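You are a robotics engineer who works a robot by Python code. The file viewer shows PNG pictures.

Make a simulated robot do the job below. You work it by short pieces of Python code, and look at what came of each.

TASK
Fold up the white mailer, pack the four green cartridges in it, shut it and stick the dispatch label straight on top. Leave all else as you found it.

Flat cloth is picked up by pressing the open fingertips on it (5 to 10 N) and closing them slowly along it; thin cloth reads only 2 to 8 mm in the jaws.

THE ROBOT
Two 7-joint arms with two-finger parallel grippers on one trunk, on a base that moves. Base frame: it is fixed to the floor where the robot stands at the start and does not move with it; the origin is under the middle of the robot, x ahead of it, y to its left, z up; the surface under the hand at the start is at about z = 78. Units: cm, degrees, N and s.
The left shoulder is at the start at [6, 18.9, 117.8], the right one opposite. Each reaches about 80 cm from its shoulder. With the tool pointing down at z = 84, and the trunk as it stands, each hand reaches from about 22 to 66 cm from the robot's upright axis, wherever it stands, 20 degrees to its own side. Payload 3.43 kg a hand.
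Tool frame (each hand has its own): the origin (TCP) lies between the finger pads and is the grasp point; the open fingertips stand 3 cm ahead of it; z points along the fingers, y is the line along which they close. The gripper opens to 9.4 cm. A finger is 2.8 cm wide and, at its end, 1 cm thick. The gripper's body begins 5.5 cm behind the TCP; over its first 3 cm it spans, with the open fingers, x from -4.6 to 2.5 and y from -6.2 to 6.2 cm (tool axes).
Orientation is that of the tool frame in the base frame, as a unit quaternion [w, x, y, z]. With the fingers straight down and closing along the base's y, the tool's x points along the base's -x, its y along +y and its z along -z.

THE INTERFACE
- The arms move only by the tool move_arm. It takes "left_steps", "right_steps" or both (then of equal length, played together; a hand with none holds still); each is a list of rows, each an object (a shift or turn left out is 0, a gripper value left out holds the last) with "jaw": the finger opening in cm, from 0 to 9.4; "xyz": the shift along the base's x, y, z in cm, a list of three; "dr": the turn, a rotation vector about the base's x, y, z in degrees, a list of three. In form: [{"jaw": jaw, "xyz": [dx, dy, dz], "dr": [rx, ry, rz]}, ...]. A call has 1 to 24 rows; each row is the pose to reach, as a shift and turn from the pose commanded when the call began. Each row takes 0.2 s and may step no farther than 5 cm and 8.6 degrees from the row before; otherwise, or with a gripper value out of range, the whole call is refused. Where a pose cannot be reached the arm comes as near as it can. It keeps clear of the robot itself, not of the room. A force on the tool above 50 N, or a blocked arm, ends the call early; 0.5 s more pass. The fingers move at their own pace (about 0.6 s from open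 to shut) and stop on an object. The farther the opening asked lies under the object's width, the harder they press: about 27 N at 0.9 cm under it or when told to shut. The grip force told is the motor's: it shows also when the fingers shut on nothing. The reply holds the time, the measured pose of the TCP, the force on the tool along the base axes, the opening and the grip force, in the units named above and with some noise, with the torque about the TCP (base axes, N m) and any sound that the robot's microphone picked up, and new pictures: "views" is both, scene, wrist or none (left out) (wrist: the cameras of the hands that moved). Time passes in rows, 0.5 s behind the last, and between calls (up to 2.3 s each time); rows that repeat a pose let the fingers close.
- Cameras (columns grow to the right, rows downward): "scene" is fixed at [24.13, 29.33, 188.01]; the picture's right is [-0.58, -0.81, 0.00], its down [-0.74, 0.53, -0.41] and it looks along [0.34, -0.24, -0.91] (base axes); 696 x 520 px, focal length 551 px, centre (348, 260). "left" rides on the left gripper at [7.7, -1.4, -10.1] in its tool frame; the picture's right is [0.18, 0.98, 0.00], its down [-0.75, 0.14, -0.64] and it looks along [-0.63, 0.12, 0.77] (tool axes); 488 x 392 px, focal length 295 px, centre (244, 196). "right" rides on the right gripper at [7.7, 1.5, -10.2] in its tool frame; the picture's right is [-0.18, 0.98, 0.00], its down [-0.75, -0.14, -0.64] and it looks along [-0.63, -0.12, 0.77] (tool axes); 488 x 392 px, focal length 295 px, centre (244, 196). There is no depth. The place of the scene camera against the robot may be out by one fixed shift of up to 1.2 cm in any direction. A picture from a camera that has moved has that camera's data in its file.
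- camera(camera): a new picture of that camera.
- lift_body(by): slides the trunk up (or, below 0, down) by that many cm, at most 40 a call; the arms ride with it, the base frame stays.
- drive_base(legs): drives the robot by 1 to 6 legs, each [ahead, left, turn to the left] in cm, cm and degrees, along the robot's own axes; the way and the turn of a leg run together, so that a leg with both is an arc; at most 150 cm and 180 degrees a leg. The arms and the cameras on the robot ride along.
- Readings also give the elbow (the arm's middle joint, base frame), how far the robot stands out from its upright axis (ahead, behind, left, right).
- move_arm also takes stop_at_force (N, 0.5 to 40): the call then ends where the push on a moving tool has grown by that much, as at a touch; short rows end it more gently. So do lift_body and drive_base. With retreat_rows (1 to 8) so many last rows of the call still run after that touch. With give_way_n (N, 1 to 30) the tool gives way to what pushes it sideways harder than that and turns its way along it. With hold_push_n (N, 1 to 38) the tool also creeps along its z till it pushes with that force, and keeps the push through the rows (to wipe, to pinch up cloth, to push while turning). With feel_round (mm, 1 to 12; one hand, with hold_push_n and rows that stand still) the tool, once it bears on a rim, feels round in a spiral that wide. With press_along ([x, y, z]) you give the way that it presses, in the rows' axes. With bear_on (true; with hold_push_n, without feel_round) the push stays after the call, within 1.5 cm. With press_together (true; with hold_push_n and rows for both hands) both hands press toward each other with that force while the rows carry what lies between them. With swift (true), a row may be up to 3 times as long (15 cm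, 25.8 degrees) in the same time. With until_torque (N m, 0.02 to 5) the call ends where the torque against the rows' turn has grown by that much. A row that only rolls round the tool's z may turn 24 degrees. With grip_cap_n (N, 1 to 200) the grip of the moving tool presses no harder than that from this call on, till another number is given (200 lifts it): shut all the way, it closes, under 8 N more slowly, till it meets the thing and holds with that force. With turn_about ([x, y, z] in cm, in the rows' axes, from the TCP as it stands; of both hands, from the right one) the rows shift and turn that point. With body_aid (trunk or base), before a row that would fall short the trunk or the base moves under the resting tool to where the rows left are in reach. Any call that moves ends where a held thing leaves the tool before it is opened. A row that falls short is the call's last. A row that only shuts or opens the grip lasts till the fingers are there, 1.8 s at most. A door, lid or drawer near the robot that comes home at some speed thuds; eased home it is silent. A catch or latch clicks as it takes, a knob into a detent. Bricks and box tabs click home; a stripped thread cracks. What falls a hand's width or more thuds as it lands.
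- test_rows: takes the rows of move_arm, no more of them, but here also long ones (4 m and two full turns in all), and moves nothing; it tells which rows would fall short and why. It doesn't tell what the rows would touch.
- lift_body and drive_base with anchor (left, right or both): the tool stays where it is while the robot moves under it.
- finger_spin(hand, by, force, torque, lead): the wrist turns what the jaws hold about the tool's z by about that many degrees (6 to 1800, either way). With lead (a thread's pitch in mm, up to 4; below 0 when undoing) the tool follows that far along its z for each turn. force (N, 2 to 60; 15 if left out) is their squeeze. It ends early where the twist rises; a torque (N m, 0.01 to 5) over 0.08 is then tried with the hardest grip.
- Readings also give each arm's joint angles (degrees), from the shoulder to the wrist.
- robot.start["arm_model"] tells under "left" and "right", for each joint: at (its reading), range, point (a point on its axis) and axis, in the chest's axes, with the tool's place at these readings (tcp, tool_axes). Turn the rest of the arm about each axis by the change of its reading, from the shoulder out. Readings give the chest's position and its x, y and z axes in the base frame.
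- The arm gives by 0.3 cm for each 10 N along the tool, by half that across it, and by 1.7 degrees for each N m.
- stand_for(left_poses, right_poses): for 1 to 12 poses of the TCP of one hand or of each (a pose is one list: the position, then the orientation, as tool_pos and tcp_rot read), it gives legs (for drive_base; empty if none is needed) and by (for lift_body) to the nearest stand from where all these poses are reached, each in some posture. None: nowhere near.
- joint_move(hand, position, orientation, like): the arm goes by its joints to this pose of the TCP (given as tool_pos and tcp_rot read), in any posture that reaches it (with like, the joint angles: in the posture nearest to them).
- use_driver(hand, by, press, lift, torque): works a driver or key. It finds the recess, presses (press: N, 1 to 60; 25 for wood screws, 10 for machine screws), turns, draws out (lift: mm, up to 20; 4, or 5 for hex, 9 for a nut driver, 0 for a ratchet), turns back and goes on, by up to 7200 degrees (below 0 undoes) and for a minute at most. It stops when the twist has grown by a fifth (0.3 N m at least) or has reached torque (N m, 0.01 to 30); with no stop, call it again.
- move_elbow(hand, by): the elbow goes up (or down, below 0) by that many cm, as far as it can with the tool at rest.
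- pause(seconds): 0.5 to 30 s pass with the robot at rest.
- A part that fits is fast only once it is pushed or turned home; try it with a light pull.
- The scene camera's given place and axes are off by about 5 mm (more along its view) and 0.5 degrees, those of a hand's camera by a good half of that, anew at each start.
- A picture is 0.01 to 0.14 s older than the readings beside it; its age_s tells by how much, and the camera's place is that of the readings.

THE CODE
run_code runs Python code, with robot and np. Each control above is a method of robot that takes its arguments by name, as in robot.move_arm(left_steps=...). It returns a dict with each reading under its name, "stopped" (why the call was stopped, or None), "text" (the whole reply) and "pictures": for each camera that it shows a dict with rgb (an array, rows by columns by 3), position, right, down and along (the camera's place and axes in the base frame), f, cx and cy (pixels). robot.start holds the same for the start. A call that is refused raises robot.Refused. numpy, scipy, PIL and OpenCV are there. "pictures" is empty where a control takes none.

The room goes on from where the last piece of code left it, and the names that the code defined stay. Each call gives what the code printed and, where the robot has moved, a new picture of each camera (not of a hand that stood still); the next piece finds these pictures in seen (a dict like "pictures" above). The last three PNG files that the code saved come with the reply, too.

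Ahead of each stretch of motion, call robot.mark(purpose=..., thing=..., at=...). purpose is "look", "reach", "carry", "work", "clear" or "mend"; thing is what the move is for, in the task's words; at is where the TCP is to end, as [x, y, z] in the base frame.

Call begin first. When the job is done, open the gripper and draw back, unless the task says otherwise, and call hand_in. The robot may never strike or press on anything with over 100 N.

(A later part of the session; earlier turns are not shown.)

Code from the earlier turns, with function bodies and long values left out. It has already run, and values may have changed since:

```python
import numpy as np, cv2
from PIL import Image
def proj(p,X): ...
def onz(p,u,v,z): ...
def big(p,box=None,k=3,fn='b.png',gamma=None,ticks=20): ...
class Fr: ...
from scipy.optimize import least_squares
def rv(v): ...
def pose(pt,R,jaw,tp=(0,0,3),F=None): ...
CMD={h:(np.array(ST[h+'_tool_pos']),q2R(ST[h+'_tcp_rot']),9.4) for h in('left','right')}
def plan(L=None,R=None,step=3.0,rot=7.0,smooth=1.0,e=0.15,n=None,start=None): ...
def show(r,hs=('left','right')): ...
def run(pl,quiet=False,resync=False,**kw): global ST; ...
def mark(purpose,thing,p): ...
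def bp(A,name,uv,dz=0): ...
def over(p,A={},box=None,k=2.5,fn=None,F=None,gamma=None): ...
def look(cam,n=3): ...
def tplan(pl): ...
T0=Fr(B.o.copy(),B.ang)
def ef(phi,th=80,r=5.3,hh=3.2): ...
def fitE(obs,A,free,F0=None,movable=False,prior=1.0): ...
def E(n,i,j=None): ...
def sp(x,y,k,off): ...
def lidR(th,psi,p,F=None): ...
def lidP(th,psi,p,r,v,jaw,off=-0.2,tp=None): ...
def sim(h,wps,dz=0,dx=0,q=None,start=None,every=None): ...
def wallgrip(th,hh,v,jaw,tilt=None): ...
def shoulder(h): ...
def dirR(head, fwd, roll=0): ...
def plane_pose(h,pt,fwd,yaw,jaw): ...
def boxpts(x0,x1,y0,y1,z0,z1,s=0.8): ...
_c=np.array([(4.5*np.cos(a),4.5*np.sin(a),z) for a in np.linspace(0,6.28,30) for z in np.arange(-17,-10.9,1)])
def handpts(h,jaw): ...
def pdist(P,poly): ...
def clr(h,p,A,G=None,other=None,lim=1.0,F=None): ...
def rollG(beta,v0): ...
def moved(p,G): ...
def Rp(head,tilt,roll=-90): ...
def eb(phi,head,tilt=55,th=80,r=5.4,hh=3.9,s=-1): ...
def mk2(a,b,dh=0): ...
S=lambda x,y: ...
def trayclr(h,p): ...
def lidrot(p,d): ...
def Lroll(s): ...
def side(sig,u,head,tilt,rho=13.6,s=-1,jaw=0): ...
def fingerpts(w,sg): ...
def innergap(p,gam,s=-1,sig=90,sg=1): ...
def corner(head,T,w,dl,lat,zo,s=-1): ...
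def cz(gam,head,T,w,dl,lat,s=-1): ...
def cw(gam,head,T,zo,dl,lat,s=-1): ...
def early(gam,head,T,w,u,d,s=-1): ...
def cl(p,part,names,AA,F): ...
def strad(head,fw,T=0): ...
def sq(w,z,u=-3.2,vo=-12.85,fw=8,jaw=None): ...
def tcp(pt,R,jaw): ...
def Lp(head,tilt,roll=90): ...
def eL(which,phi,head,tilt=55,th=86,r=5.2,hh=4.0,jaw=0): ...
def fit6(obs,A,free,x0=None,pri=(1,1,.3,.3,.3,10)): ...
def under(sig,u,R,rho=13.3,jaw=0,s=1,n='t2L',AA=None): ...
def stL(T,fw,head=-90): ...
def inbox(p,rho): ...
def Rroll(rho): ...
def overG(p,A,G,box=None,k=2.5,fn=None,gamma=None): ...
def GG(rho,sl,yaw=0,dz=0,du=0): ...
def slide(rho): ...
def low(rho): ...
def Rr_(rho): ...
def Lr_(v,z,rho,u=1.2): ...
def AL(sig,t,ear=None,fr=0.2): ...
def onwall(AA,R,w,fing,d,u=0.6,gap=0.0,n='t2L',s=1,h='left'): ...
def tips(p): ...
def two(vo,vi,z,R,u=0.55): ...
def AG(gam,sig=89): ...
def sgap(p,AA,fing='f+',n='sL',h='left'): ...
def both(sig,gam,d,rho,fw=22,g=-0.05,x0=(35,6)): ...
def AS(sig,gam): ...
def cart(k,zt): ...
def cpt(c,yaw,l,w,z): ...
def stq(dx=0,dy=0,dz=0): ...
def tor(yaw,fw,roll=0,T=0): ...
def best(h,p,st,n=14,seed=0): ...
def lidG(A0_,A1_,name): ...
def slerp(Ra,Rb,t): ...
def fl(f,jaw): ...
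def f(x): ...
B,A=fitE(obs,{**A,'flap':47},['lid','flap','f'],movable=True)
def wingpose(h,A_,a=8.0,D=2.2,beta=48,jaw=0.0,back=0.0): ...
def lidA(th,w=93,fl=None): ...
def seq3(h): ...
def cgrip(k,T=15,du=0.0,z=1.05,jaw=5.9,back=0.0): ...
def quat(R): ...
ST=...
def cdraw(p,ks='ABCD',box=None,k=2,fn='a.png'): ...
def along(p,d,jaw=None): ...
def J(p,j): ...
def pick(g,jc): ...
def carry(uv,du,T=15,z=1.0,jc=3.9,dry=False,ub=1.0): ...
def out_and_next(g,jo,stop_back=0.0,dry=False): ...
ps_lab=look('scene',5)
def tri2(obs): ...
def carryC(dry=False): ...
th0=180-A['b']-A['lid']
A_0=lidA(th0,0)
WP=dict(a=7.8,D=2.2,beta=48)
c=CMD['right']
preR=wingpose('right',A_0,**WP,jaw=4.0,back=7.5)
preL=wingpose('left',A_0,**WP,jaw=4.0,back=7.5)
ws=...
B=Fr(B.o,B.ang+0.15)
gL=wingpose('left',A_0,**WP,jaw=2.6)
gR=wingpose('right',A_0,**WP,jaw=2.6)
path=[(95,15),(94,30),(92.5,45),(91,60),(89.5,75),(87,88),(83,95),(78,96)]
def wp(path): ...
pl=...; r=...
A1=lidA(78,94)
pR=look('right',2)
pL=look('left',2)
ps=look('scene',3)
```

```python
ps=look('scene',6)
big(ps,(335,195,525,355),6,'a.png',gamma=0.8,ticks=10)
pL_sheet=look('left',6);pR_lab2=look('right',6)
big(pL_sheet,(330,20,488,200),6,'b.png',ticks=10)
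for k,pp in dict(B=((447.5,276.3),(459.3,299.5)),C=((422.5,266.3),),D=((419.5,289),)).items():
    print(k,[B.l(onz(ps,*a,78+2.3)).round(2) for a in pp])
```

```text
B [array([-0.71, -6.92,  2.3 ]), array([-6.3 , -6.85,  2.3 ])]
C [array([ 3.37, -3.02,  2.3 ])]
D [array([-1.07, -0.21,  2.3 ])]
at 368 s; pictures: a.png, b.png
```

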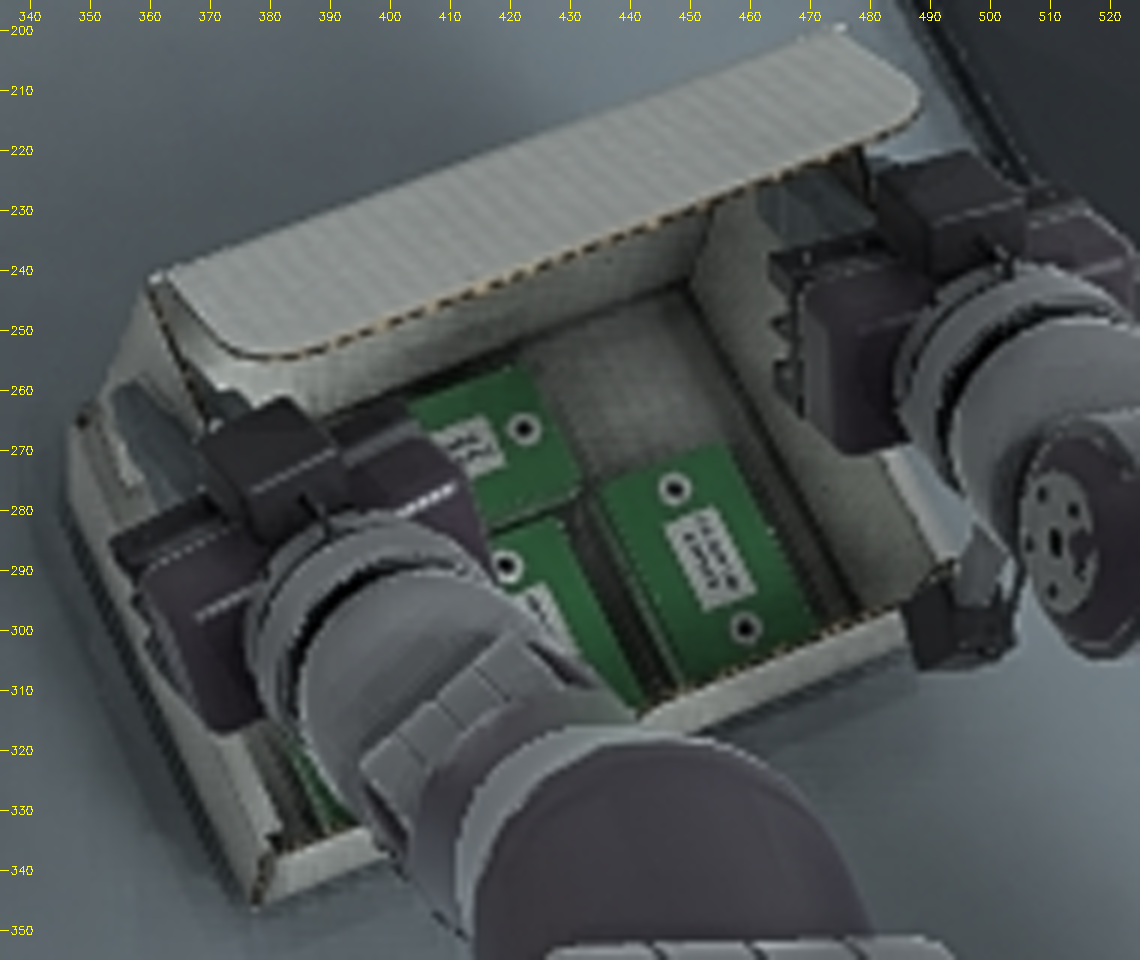

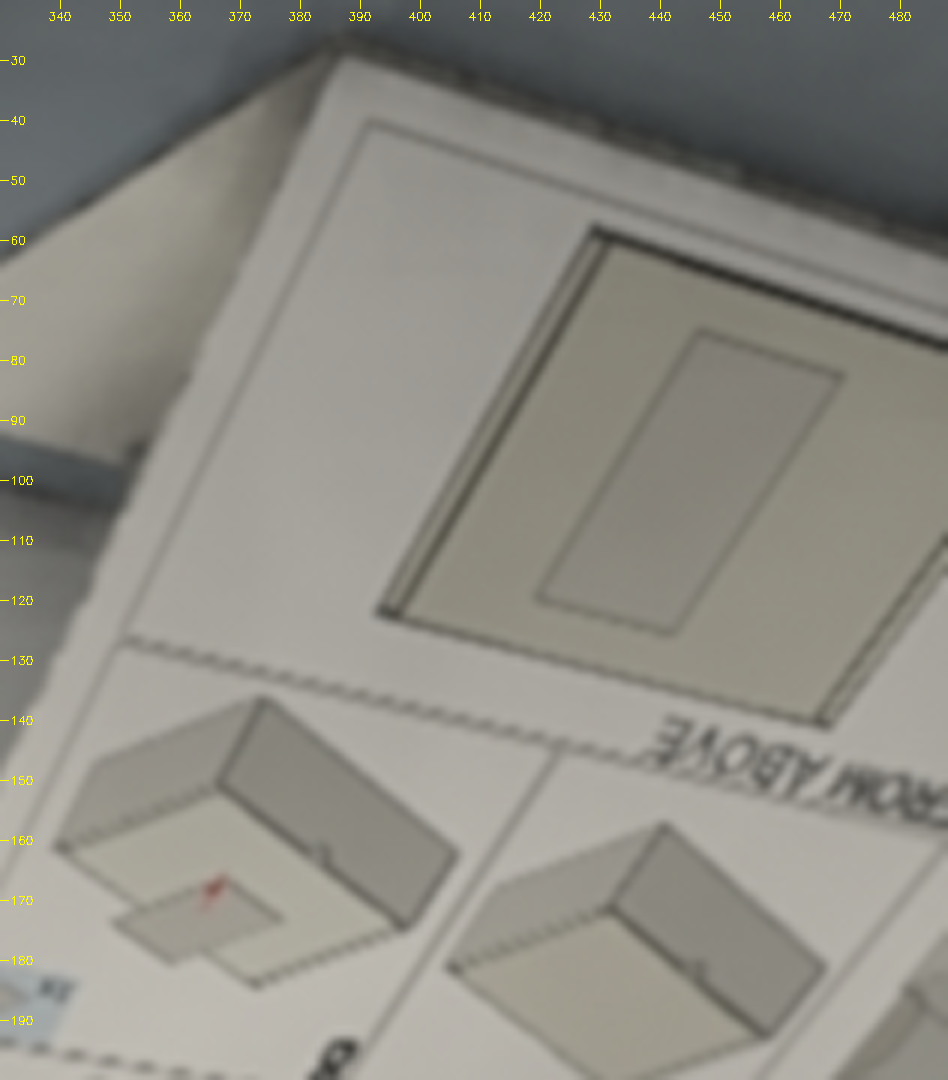

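```python
P3=[((0.78,-6.82,2.3),(447.5,276.3)),((-4.76,-6.76,2.3),(459.3,299.5)),((4.52,-2.84,2.3),(422.5,266.3)),((0.45,-0.1,2.3),(419.5,289)),
    ((-8.1,12.5,0.1),(377.7,346.3)),((7.75,-11.6,0.3),(449.5,243)),((-8.5,12.2,7.7),(380,335.5)),((-8.1,-12.4,7.9),(493.5,289)),((7.9,12.0,7.8),(349,265))]
def f(x):
    R=rv(x[3:]);return np.concatenate([proj(ps,B.w(R@np.array(p)+x[:3]))-px for p,px in P3])
s=least_squares(f,np.zeros(6));print(s.x.round(2),s.fun.round(1).reshape(-1,2).tolist())
R_=rv(s.x[3:]);print([(R_@np.array(p)+s.x[:3]).round(2) for p in[(-7.9,0,0),(7.9,0,0),(7.9,0,7.7),(-8.5,0,7.7)]])
def f2(x): return f(np.r_[x[0],x[1],0,0,0,x[2]])
s2=least_squares(f2,np.zeros(3));print(s2.x.round(2),s2.fun.round(1).reshape(-1,2).tolist())
big(pR_lab2,(170,0,330,110),6,'a.png',ticks=10);big(pL_sheet,(170,0,330,110),6,'b.png',ticks=10)
```

```text
[-1.01 -0.22 -0.49 -1.73  5.05 -1.53] [[-1.0, -1.5], [-1.5, -2.5], [-0.6, 0.3], [-1.5, -2.1], [0.2, 1.5], [2.0, 2.5], [-0.2, 0.6], [1.3, 0.8], [1.3, 0.3]]
[array([-8.88,  0.  ,  0.2 ]), array([ 6.85, -0.44, -1.18]), array([ 7.53, -0.21,  6.49]), array([-8.8 ,  0.24,  7.92])]
[-0.81 -0.01 -1.2 ] [[-1.5, -2.1], [-2.1, -2.2], [-0.9, -1.0], [-1.8, -2.8], [-0.7, 1.1], [1.1, 0.3], [1.3, 2.9], [2.1, 3.8], [2.2, -0.7]]
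at 368 s; pictures: a.png, b.png
```

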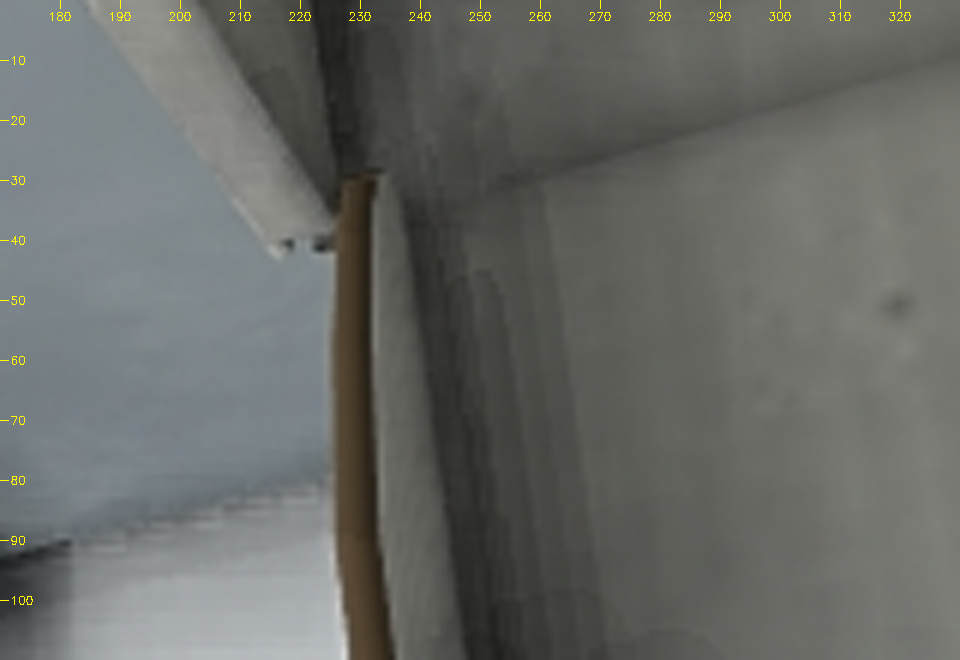

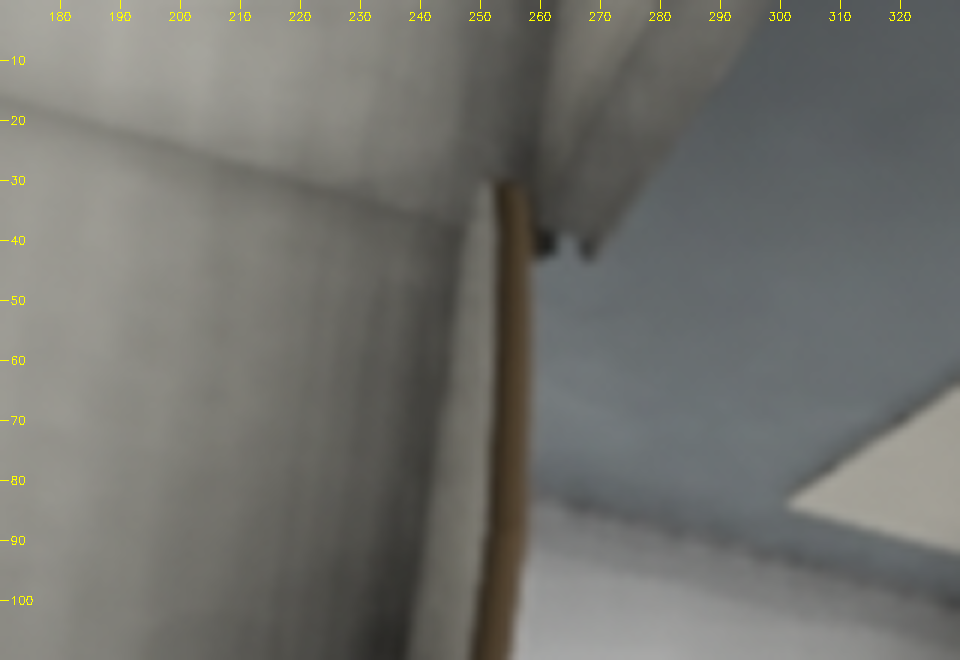

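```python
a=big(ps_lab,(338,250,408,355),7,None,gamma=0.8,ticks=10);b=big(ps,(338,250,408,355),7,None,gamma=0.8,ticks=10)
Image.fromarray(np.hstack([a,b])).save('a.png')
a=big(ps_lab,(410,215,505,330),7,None,gamma=0.8,ticks=10);b=big(ps,(410,215,505,330),7,None,gamma=0.8,ticks=10)
Image.fromarray(np.hstack([a,b])).save('b.png')
print(ps['position'],ps_lab['position'],T0.l(ps['position']))
```

```text
[ 23.38  28.57 187.97] [ 23.38  28.57 187.97] [-20.1   23.67 109.97]
at 368 s; pictures: a.png, b.png
```

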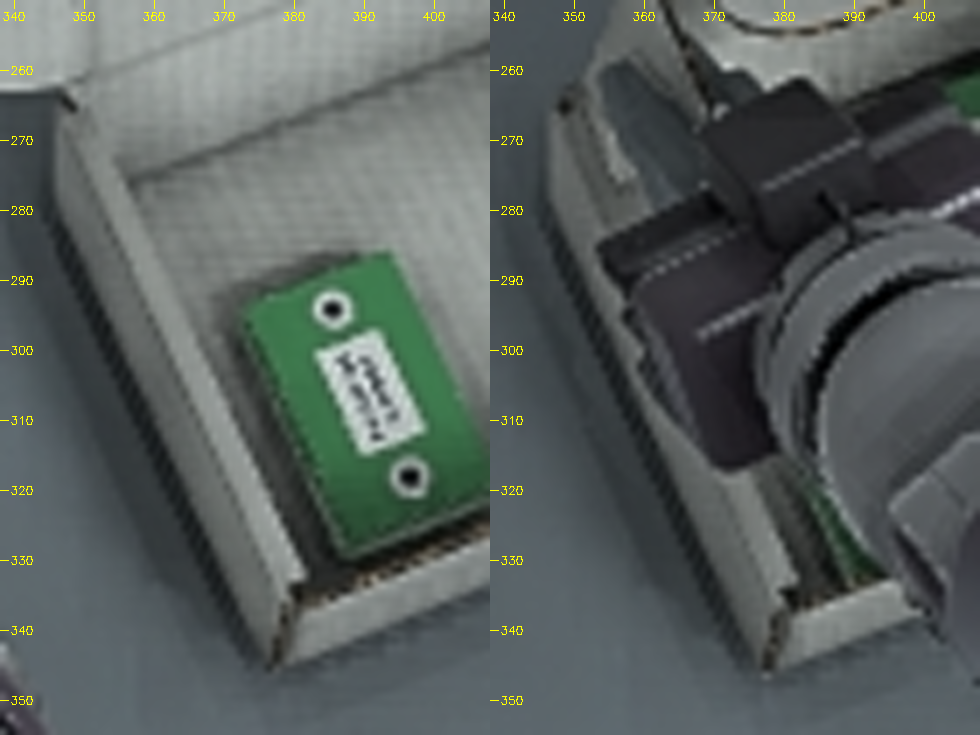

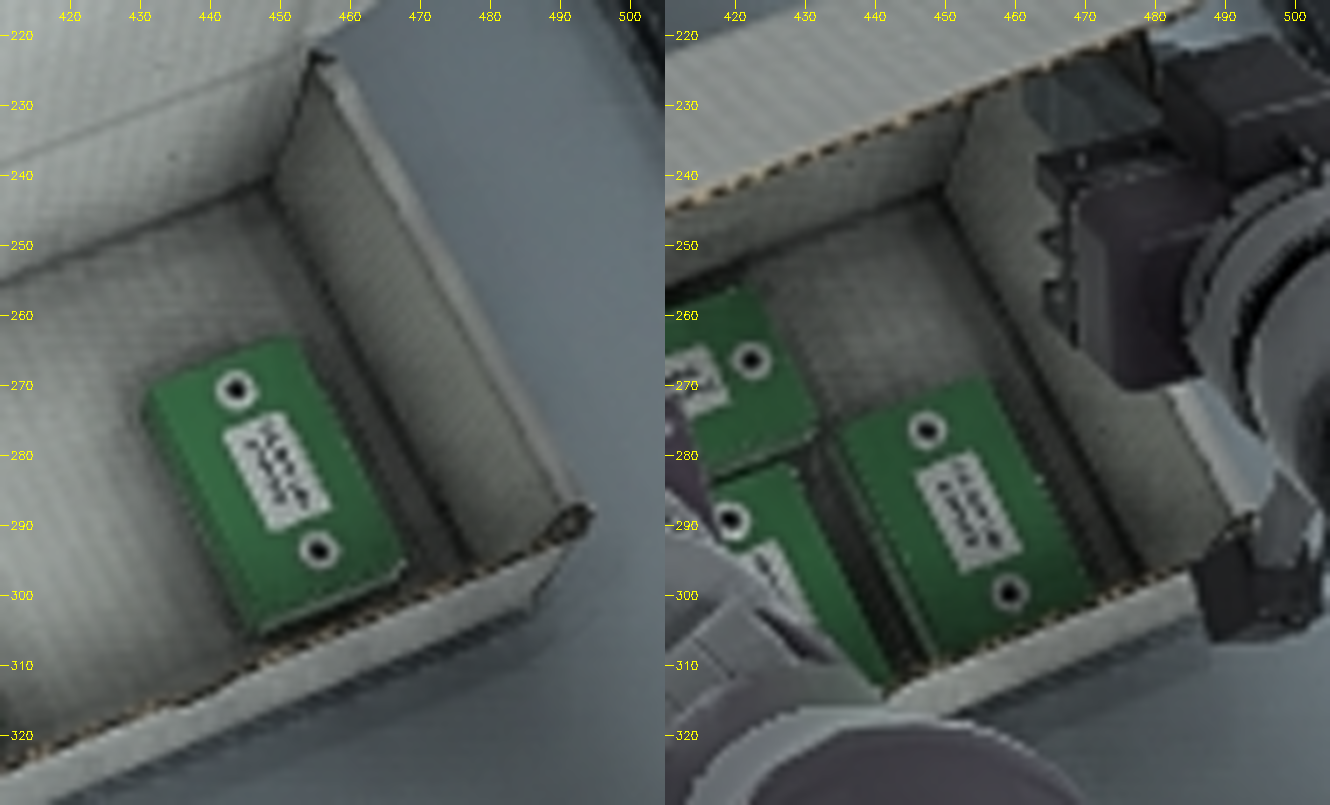

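```python
W=wp([(72,95.5),(66,95),(60,94.5),(56,94),(52,93.5)]);pl=plan(L=W['left'],R=W['right'],rot=3.5,smooth=0)
if tplan(pl):
    mark('work','lid of the white mailer',W['right'][-1])
    r=run(pl);print(r['left_joint angles'],r['right_joint angles'])
A1=lidA(52,92)
pR=look('right',2);pL=look('left',2);ps=look('scene',6)
Image.fromarray(np.hstack([over(pL,A1,None,1.5),over(pR,A1,None,1.5)])).save('a.png')
over(ps,A1,(330,190,530,360),5,'b.png')
big(ps,(330,190,530,360),5,'c.png',gamma=.7,ticks=10)
```

```text
9 every row is in reach
left t370.1 tip [ 1.36 11.34 12.48] err [-0.08  0.08 -0.01] 0.2deg F [ 1.04  3.34 -0.9 ] T [-0.01 -0.    0.08] jaw 0.64 19.1
right t370.1 tip [  1.32 -11.28  12.6 ] err [-0.12 -0.01  0.11] 0.3deg F [-0.17 -3.54  0.2 ] T [ 0.07 -0.    0.02] jaw 0.64 24.5
   > left joints allow a turn about the tool's z of: [180.0, -170.0]
   > right joints allow a turn about the tool's z of: [170.0, -170.0]
   > stops so far: 2, the hardest at 62 N
[-23.9, 22.0, 86.6, 70.9, 27.3, -79.3, 1.8] [-19.2, 22.6, 85.3, 73.1, 20.7, -80.8, 2.7]
at 370 s; pictures: scene, right, left, a.png, b.png, c.png
```

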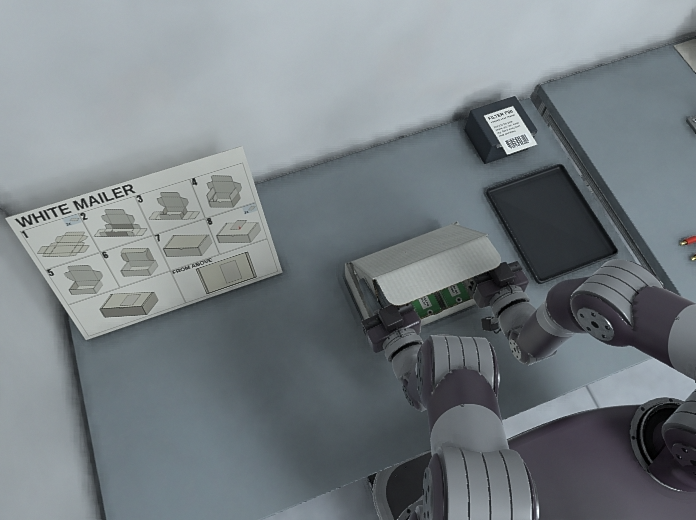

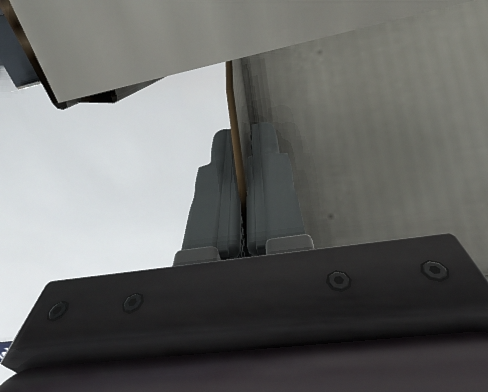

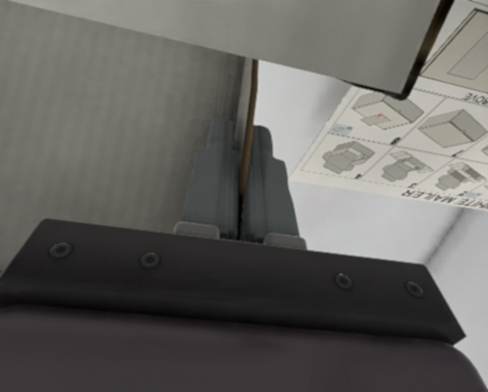

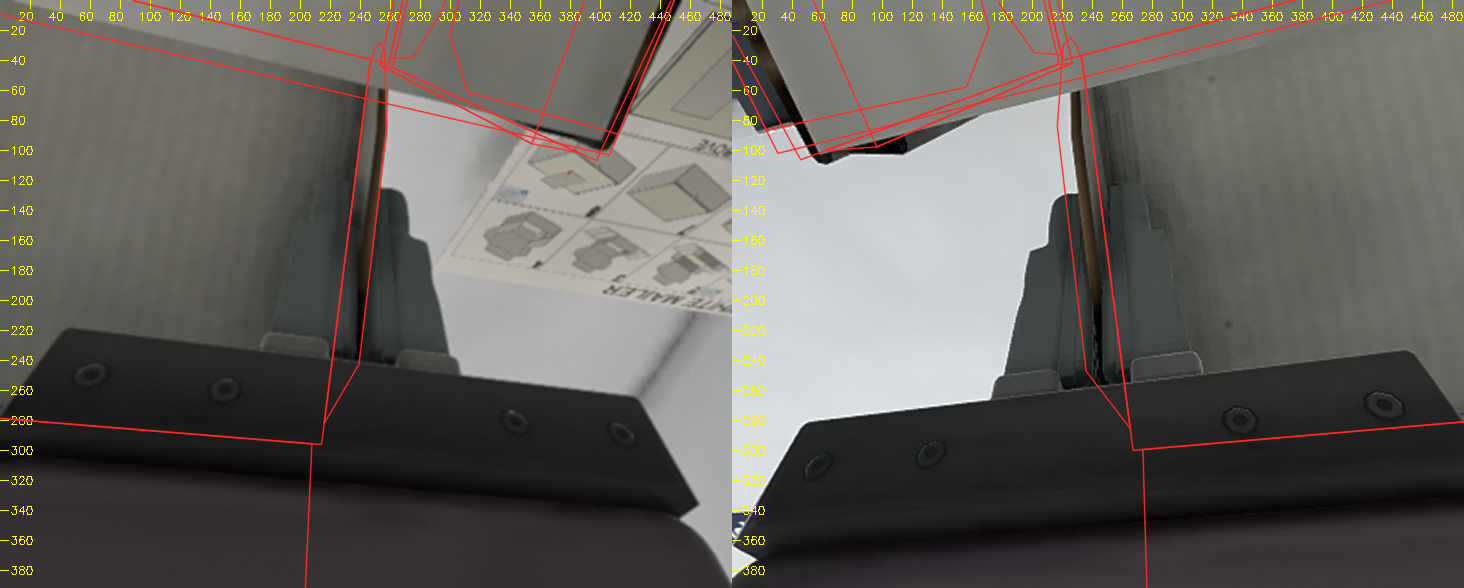

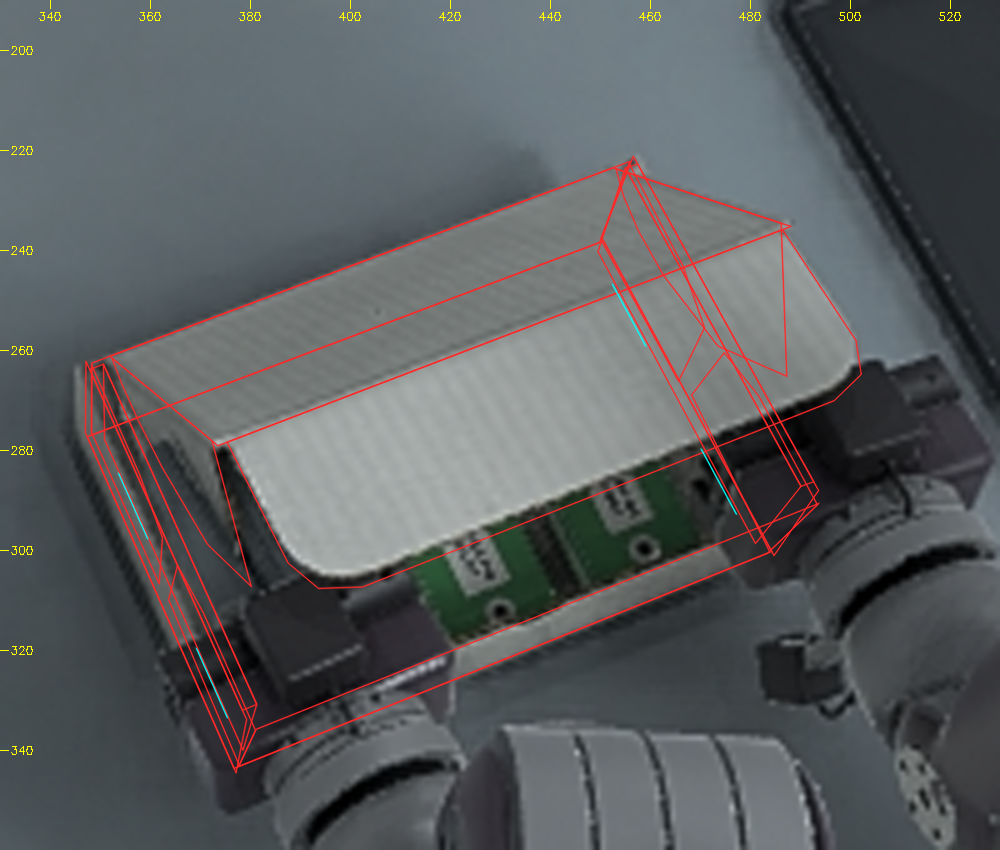

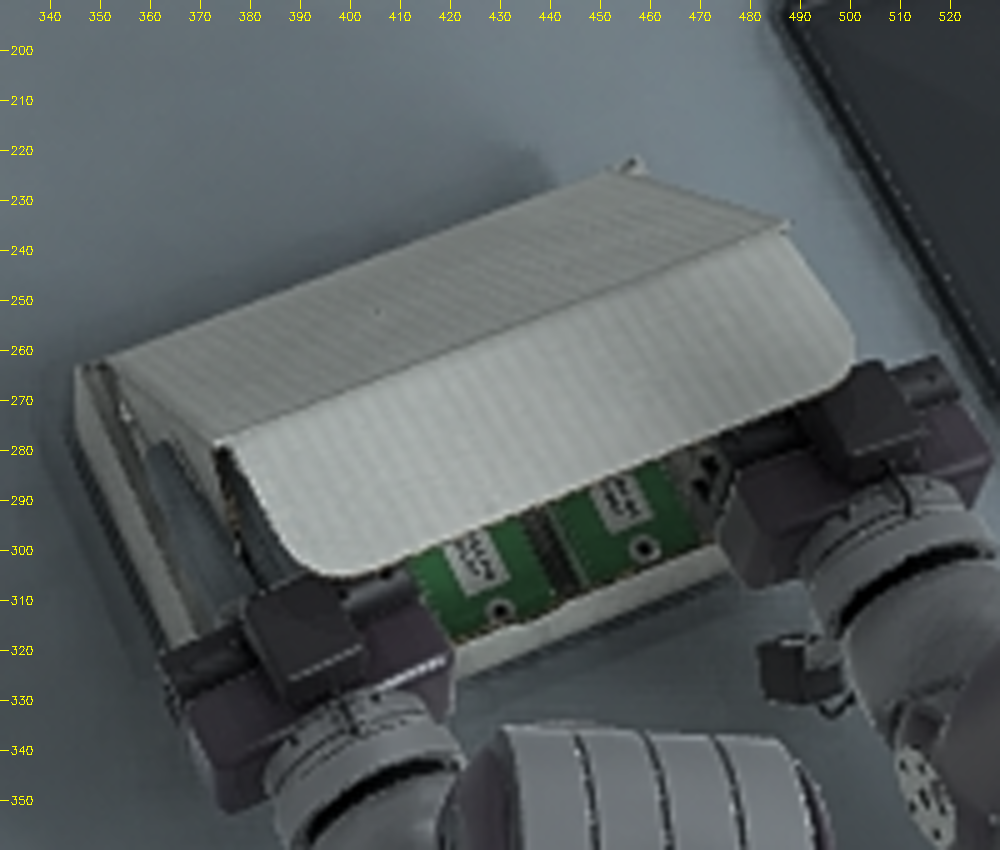

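```python
big(ps,(405,280,485,335),13,'a.png',gamma=.7,ticks=5)
big(ps_lab,(405,280,485,335),13,'b.png',gamma=.7,ticks=5)
```

```text
at 370 s; pictures: a.png, b.png
```

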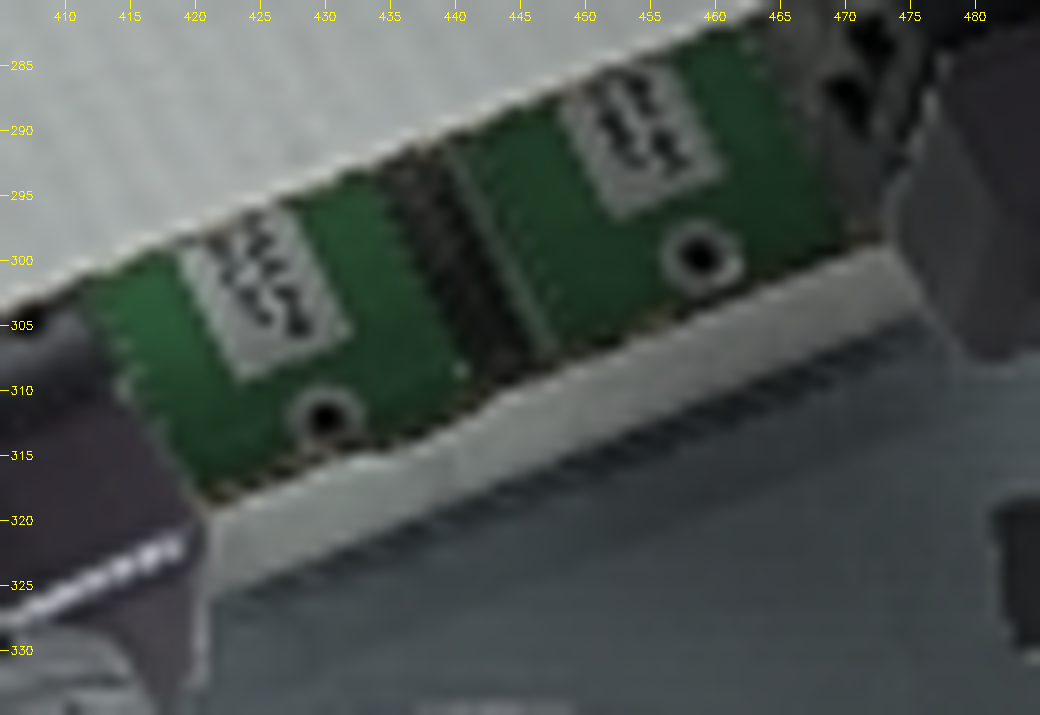

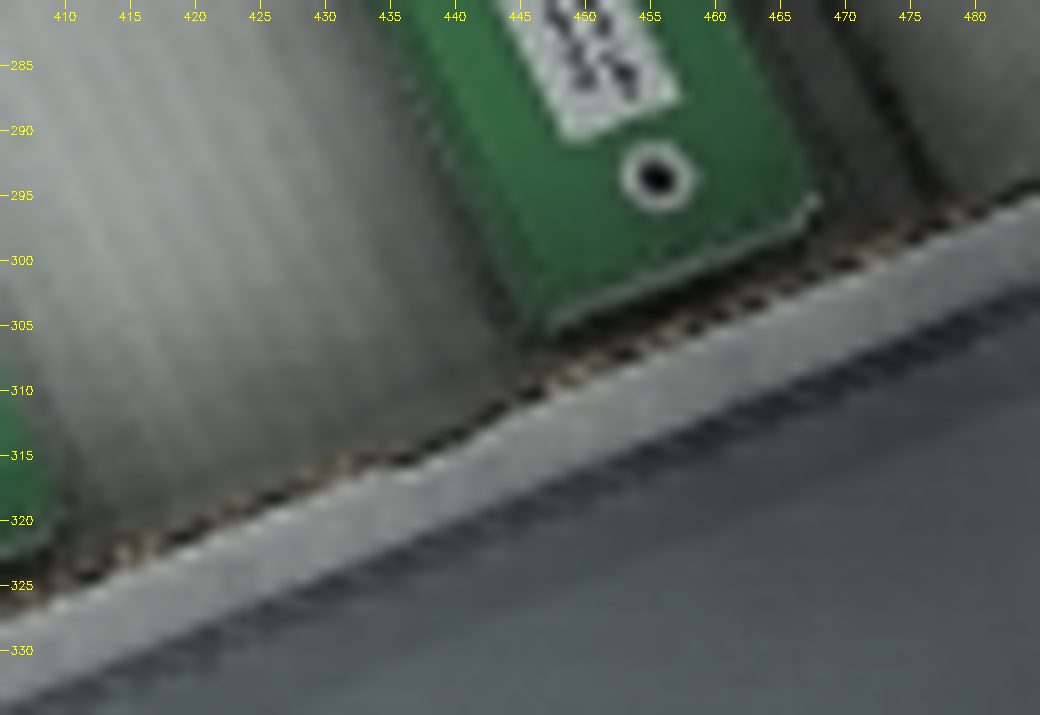

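```python
Bpre=B
obs=[(ps,'f',[(-15.45,12.2),(-15.45,-12.2)],(425,317.3)),(ps,'f',[(-15.45,12.2),(-15.45,-12.2)],(465,301.7)),
     (ps,'lid',(31,11.4),(373,278.5)),(ps,'lid',(31,-11.4),(488,234.5)),(ps,'b',[(15.45,12),(15.45,-12)],(400,243)),
     (ps,'flap',[(38.05,9),(38.05,-9)],(410,301.3)),(ps,'flap',[(38.05,9),(38.05,-9)],(480,274)),
     (ps,'f',[(-7.9,12),(-7.9,-12)],(430,322.3)),(ps,'f',[(-7.9,12),(-7.9,-12)],(470,306)),
     (pL,'f',[(-15.45,12.2),(-15.45,-12.2)],(250,57)),(pR,'f',[(-15.45,12.2),(-15.45,-12.2)],(240,57))]
B,A=fitE(obs,{**A1,'flap':40},['lid','flap','f'],movable=True)
print(T0.l(B.o),B.ang-T0.ang,'theta',180-A['b']-A['lid'],'flap tip',bp(A,'flap',(38.05,0)),'hinge',bp(A,'flap',(31,0)))
print([B.l(onz(ps,*a,78+2.3)).round(2) for a in((430,312),(459,299.7))])
over(ps,A,(330,190,530,360),5,'b.png')
print(_c.min(0),_c.max(0))
```

```text
shift [ 0.07 -0.03 -2.12] {'lid': 38.4, 'flap': 38.5, 'f': 87.2} res [ 1.5  0.3 -0.8 -2.   0.8  2.1  0.3  1.2 -1.2  0.6 -1.2  5.3 -4.3]
[14.   -5.38  0.  ] -0.8482458516640623 theta 52.151547702683544 flap tip [-8.42  0.   21.65] hinge [-1.57  0.   19.98]
[array([-6.52, -0.25,  2.3 ]), array([-6.13, -6.97,  2.3 ])]
[ -4.47  -4.49 -17.  ] [  4.5    4.49 -11.  ]
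at 370 s; pictures: b.png
```

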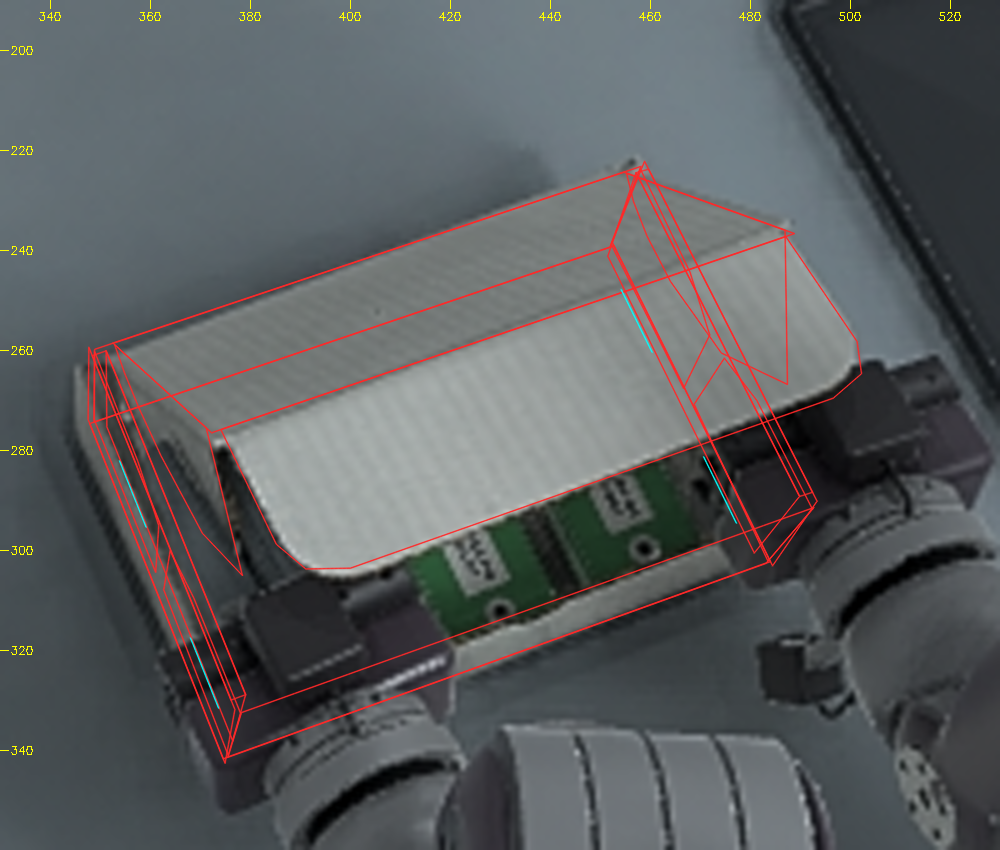

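```python
B=Bpre
B,A=fitE(obs[:-2],{**A1,'flap':40},['lid','flap','f'],movable=True)
print(T0.l(B.o),B.ang-T0.ang,'theta',180-A['b']-A['lid'],'flap tip',bp(A,'flap',(38.05,0)),'hinge',bp(A,'flap',(31,0)))
print([B.l(onz(ps,*a,78+2.3)).round(2) for a in((430,312),(459,299.7))])
def dragpose(u,v,T,jaw=5.8,dz=0.0): return pose([u,v,2.28+1.4*np.sin(np.radians(T))+dz],dirR(0,T),jaw)
for T,u in((35,-2.6),(35,-1.0),(38,-2.4),(38,-0.8),(40,-2.0),(40,-0.5)):
    print(T,u,clr('right',dragpose(u,-3.5,T),A,other=CMD['left'],lim=2.0))
```

```text
shift [-0.    0.02 -0.1 ] {'lid': 38.1, 'flap': 38.4, 'f': 85.9} res [-0.2  0.2  0.1 -0.2 -0.1  0.2 -0.1 -0.1  0.1  0.2 -0.1]
[13.92 -5.33  0.  ] 1.1753162503458778 theta 52.495076099363644 flap tip [-8.33  0.   21.75] hinge [-1.49  0.   20.04]
[array([-6.45, -0.07,  2.3 ]), array([-6.3 , -6.81,  2.3 ])]
35 -2.6 {'f+/f': 0.8, 'f-/f': 0.8, 'body/f': 1.4, 'body/wR': 1.5, 'wrist/flap': 1.6, 'other': 1.8}
35 -1.0 {'body/f': 1.1, 'body/wR': 1.5, 'wrist/flap': 0.5, 'other': 1.8}
38 -2.4 {'f+/f': 0.6, 'f-/f': 0.6, 'body/f': 1.2, 'body/wR': 1.5, 'other': 1.8}
38 -0.8 {'f+/f': 1.8, 'f-/f': 1.8, 'body/f': 0.8, 'body/wR': 1.5, 'wrist/flap': 1.1, 'other': 1.9}
40 -2.0 {'f+/f': 0.6, 'f-/f': 0.6, 'body/f': 1.0, 'body/wR': 1.5, 'other': 1.8}
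40 -0.5 {'f+/f': 1.8, 'f-/f': 1.8, 'body/f': 0.7, 'body/wR': 1.5, 'wrist/flap': 1.5, 'other': 1.9}
at 370 s; pictures: none, as the robot has not moved
```

```python
c=CMD['right']
d0=dragpose(-2.2,-3.45,38)
ws=[along(c,-7.0,2.8),pose([-8.3,-8.3,12.6],dirR(0,64),4.5),pose([-8.2,-4.0,10.8],dirR(0,45),5.8),along(d0,-4.5),along(d0,-1.0)]
pl=plan(R=ws,step=2.8,rot=7,e=0.2,smooth=0.7)
pl['right']=[J(c,2.6)]+[J(p,max(p[2],2.6)) for p in pl['right']]
for p in pl['right']: print(B.l(p[0]+p[1][:,2]*3).round(1),round(p[2],1),clr('right',p,A,other=CMD['left'],lim=1.5))
tplan(pl);sim('right',ws)
```

```text
[  1.5 -11.3  12.5] 2.6 {'f+/lid': 1.1, 'f+/wR': 1.1, 'f-/wR': 0.9}
[  1.  -11.3  12.6] 2.6 {'f+/lid': 1.4, 'f+/wR': 1.1, 'f-/wR': 0.9}
[ -0.4 -11.2  12.8] 2.6 {'f+/wR': 1.1, 'f-/wR': 0.9}
[ -2.7 -11.1  13.2] 2.6 {'f+/wR': 1.4, 'f-/wR': 1.2}
[ -5.1 -10.8  13.6] 2.8 {'f-/wR': 1.1}
[-6.5 -9.9 13.3] 3.5 {}
[-7.7 -8.8 12.8] 4.2 {}
[-8.2 -7.5 12.3] 4.7 {}
[-8.2 -6.  11.6] 5.2 {}
[-8.1 -4.6 10.9] 5.7 {}
[-7.1 -3.8  9.4] 5.8 {'f+/f': 0.8, 'f-/f': 0.8, 'other': 2.4}
[-5.5 -3.6  7.3] 5.8 {'f+/f': 0.7, 'f-/f': 0.7, 'other': 1.9}
[-4.  -3.5  5.4] 5.8 {'f+/f': 0.7, 'f-/f': 0.7, 'other': 1.7}
[-3.1 -3.5  4.3] 5.8 {'f+/f': 0.7, 'f-/f': 0.7, 'other': 1.7}
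[-2.8 -3.4  3.9] 5.8 {'f+/f': 0.7, 'f-/f': 0.7, 'other': 1.8}
15 every row is in reach
[-27.  15.  91.  84.  28. -89.   7.] err 0.0 J6 [-29. -10.  18.] elb [-27. -10.  45.]
[-33.   5.  83.  99.  31. -71.   4.] err 0.0 J6 [-29.  -8.  23.] elb [-29.  -8.  50.]
[-36.   6.  69. 101.  38. -42.  -4.] err 0.0 J6 [-25.  -4.  27.] elb [-29.  -7.  54.]
[-31.  17.  64.  90.  36. -31.  -8.] err 0.0 J6 [-19.  -3.  25.] elb [-26.  -7.  52.]
[-29.  25.  64.  83.  34. -31.  -8.] err 0.0 J6 [-17.  -3.  22.] elb [-24.  -7.  49.]
at 370 s; pictures: scene
```

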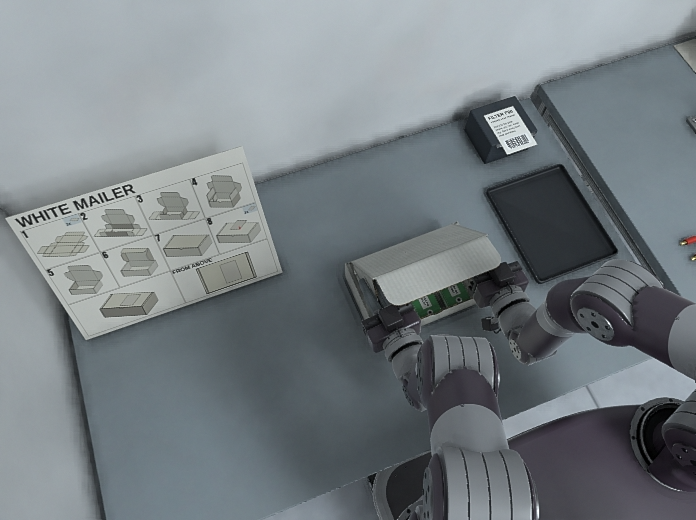

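```python
d0=dragpose(-2.0,-3.45,38)
ws=[along(c,-7.0,2.8),pose([-8.2,-8.3,12.6],dirR(0,64),4.5),pose([-7.8,-4.0,10.9],dirR(0,45),5.8),along(d0,-4.5),along(d0,-0.9)]
pl=plan(R=ws,step=2.8,rot=7,e=0.2,smooth=0.7)
pl['right']=[J(c,2.6)]+[J(p,max(p[2],2.6)) for p in pl['right']]
print([clr('right',p,A,other=CMD['left'],lim=1.2) for p in pl['right'][8:]])
mark('mend','green cartridges',d0)
r=run(pl);show(r,['left'])
pR=look('right',2);ps=look('scene',4)
over(pR,A,None,2,'a.png')
big(ps,(330,190,530,360),5,'c.png',gamma=.7,ticks=10)
```

```text
[{}, {}, {'f+/f': 1.0, 'f-/f': 1.0, 'other': 2.4}, {'f+/f': 0.9, 'f-/f': 0.9, 'other': 1.9}, {'f+/f': 0.9, 'f-/f': 0.9, 'other': 1.7}, {'f+/f': 0.9, 'f-/f': 0.9, 'other': 1.7}, {'f+/f': 0.9, 'f-/f': 0.9, 'other': 1.7}]
right t373.6 tip [-2.54 -3.42  3.85] err [0.01 0.02 0.  ] 0.2deg F [-1.11  0.35  0.4 ] T [-0.01  0.02 -0.01] jaw 5.81 0.1
   > right joints allow a turn about the tool's z of: [200.0, -170.0]
   > stops so far: 2, the hardest at 62 N
left t373.6 tip [ 1.37 11.25 12.45] err [-0.05  0.   -0.03] 0.3deg F [-0.87  0.61  1.1 ] T [ 0.08  0.15 -0.06] jaw 0.64 18.9
   > right joints allow a turn about the tool's z of: [200.0, -170.0]
   > stops so far: 2, the hardest at 62 N
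at 374 s; pictures: scene, right, a.png, c.png
```

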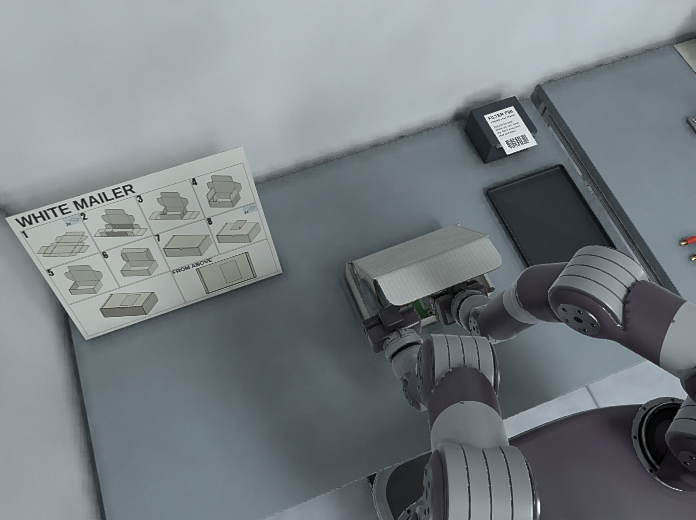

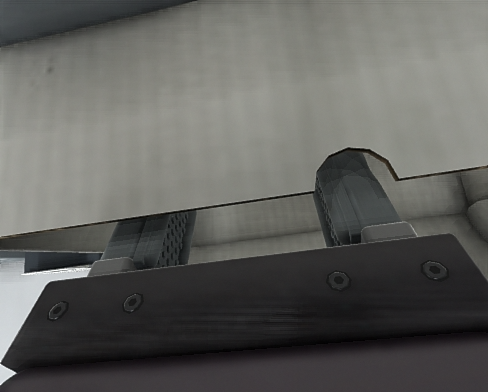

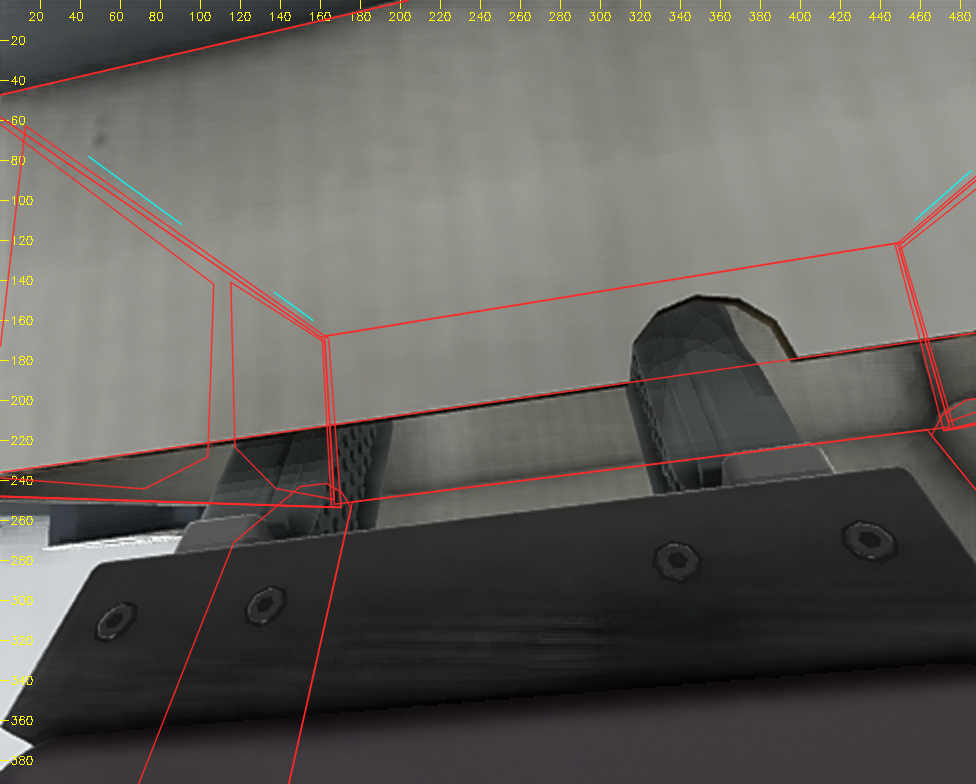

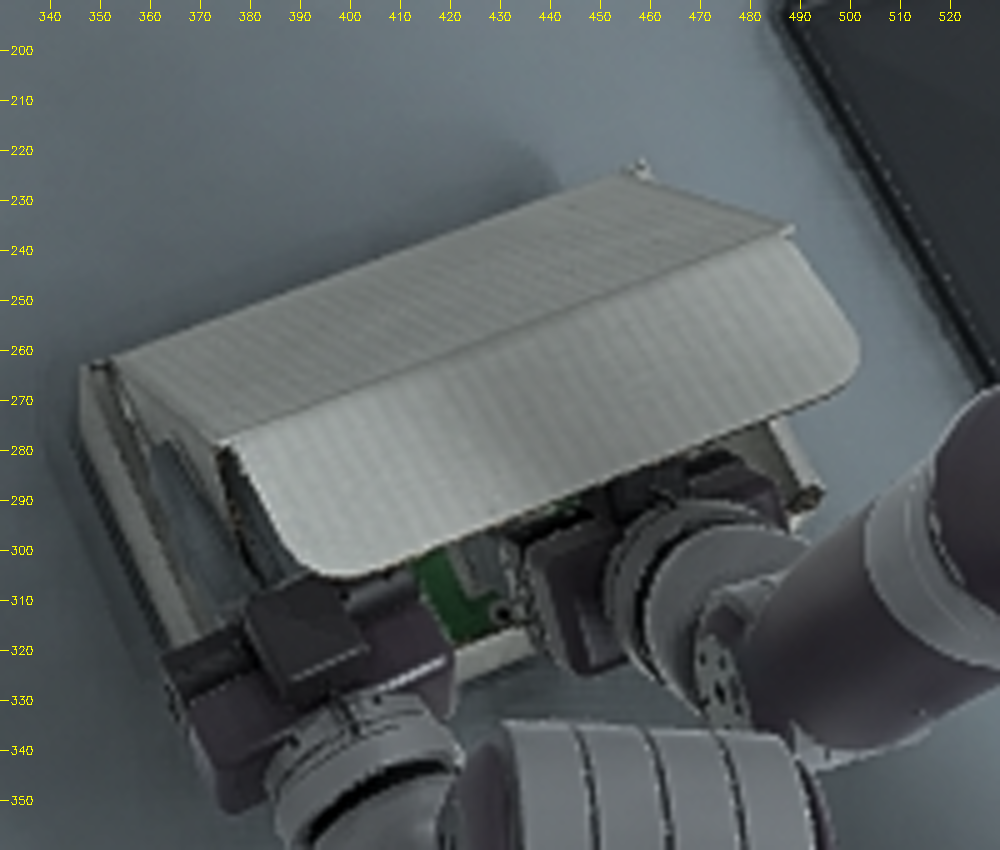

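```python
c=CMD['right']
dn=dragpose(-2.3,-3.45,38,dz=-0.45)
r=run(plan(R=[dn],step=0.3,e=0),stop_at_force=4)
if r['stopped']:
    c=CMD['right']
    e_=(c[0]+B.d([1.8,0,0]),c[1],c[2])
    pl={'right':[c,c]+plan(R=[e_],step=0.35,e=0.1)['right']}
    mark('mend','green cartridges',e_)
    r=run(pl,hold_push_n=7,press_along=[0,0,-1],resync=True);show(r,['left'])
pR=look('right',2);ps=look('scene',4)
over(pR,A,None,2,'a.png')
big(ps,(370,240,510,350),7,'c.png',gamma=.7,ticks=10)
```

```text
STOPPED: stopped in row 4 (right hand): the force on the tool changed by as much as was asked; the commanded pose now lies on the row's line, as far along as the tool got
right t374.9 tip [-2.5  -3.44  3.37] err [-0.2  -0.    0.67] 0.2deg F [-0.17 -0.56  0.5 ] T [-0.02  0.03 -0.01] jaw 5.81 0.2
   > right joints allow a turn about the tool's z of: [200.0, -170.0]
   > stops so far: 2, the hardest at 62 N
   > stopped in row 4 (right hand): the force on the tool changed by as much as was asked; the commanded pose now lies on the row's line, as far along as the tool got
right t376.9 tip [-0.74 -3.29  3.22] err [-0.04  0.15 -0.15] 0.0deg F [-3.1   0.48  8.6 ] T [0.   0.04 0.03] jaw 5.81 0.1
   > right joints allow a turn about the tool's z of: [200.0, -170.0]
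   > stops so far: 2, the hardest at 62 N
left t376.9 tip [ 1.37 11.28 12.46] err [-0.05  0.04 -0.01] 0.5deg F [ 2.11 -0.62  0.2 ] T [ 0.07  0.05 -0.04] jaw 0.64 19.1
   > right joints allow a turn about the tool's z of: [200.0, -170.0]
   > stops so far: 2, the hardest at 62 N
at 377 s; pictures: scene, right, a.png, c.png
```

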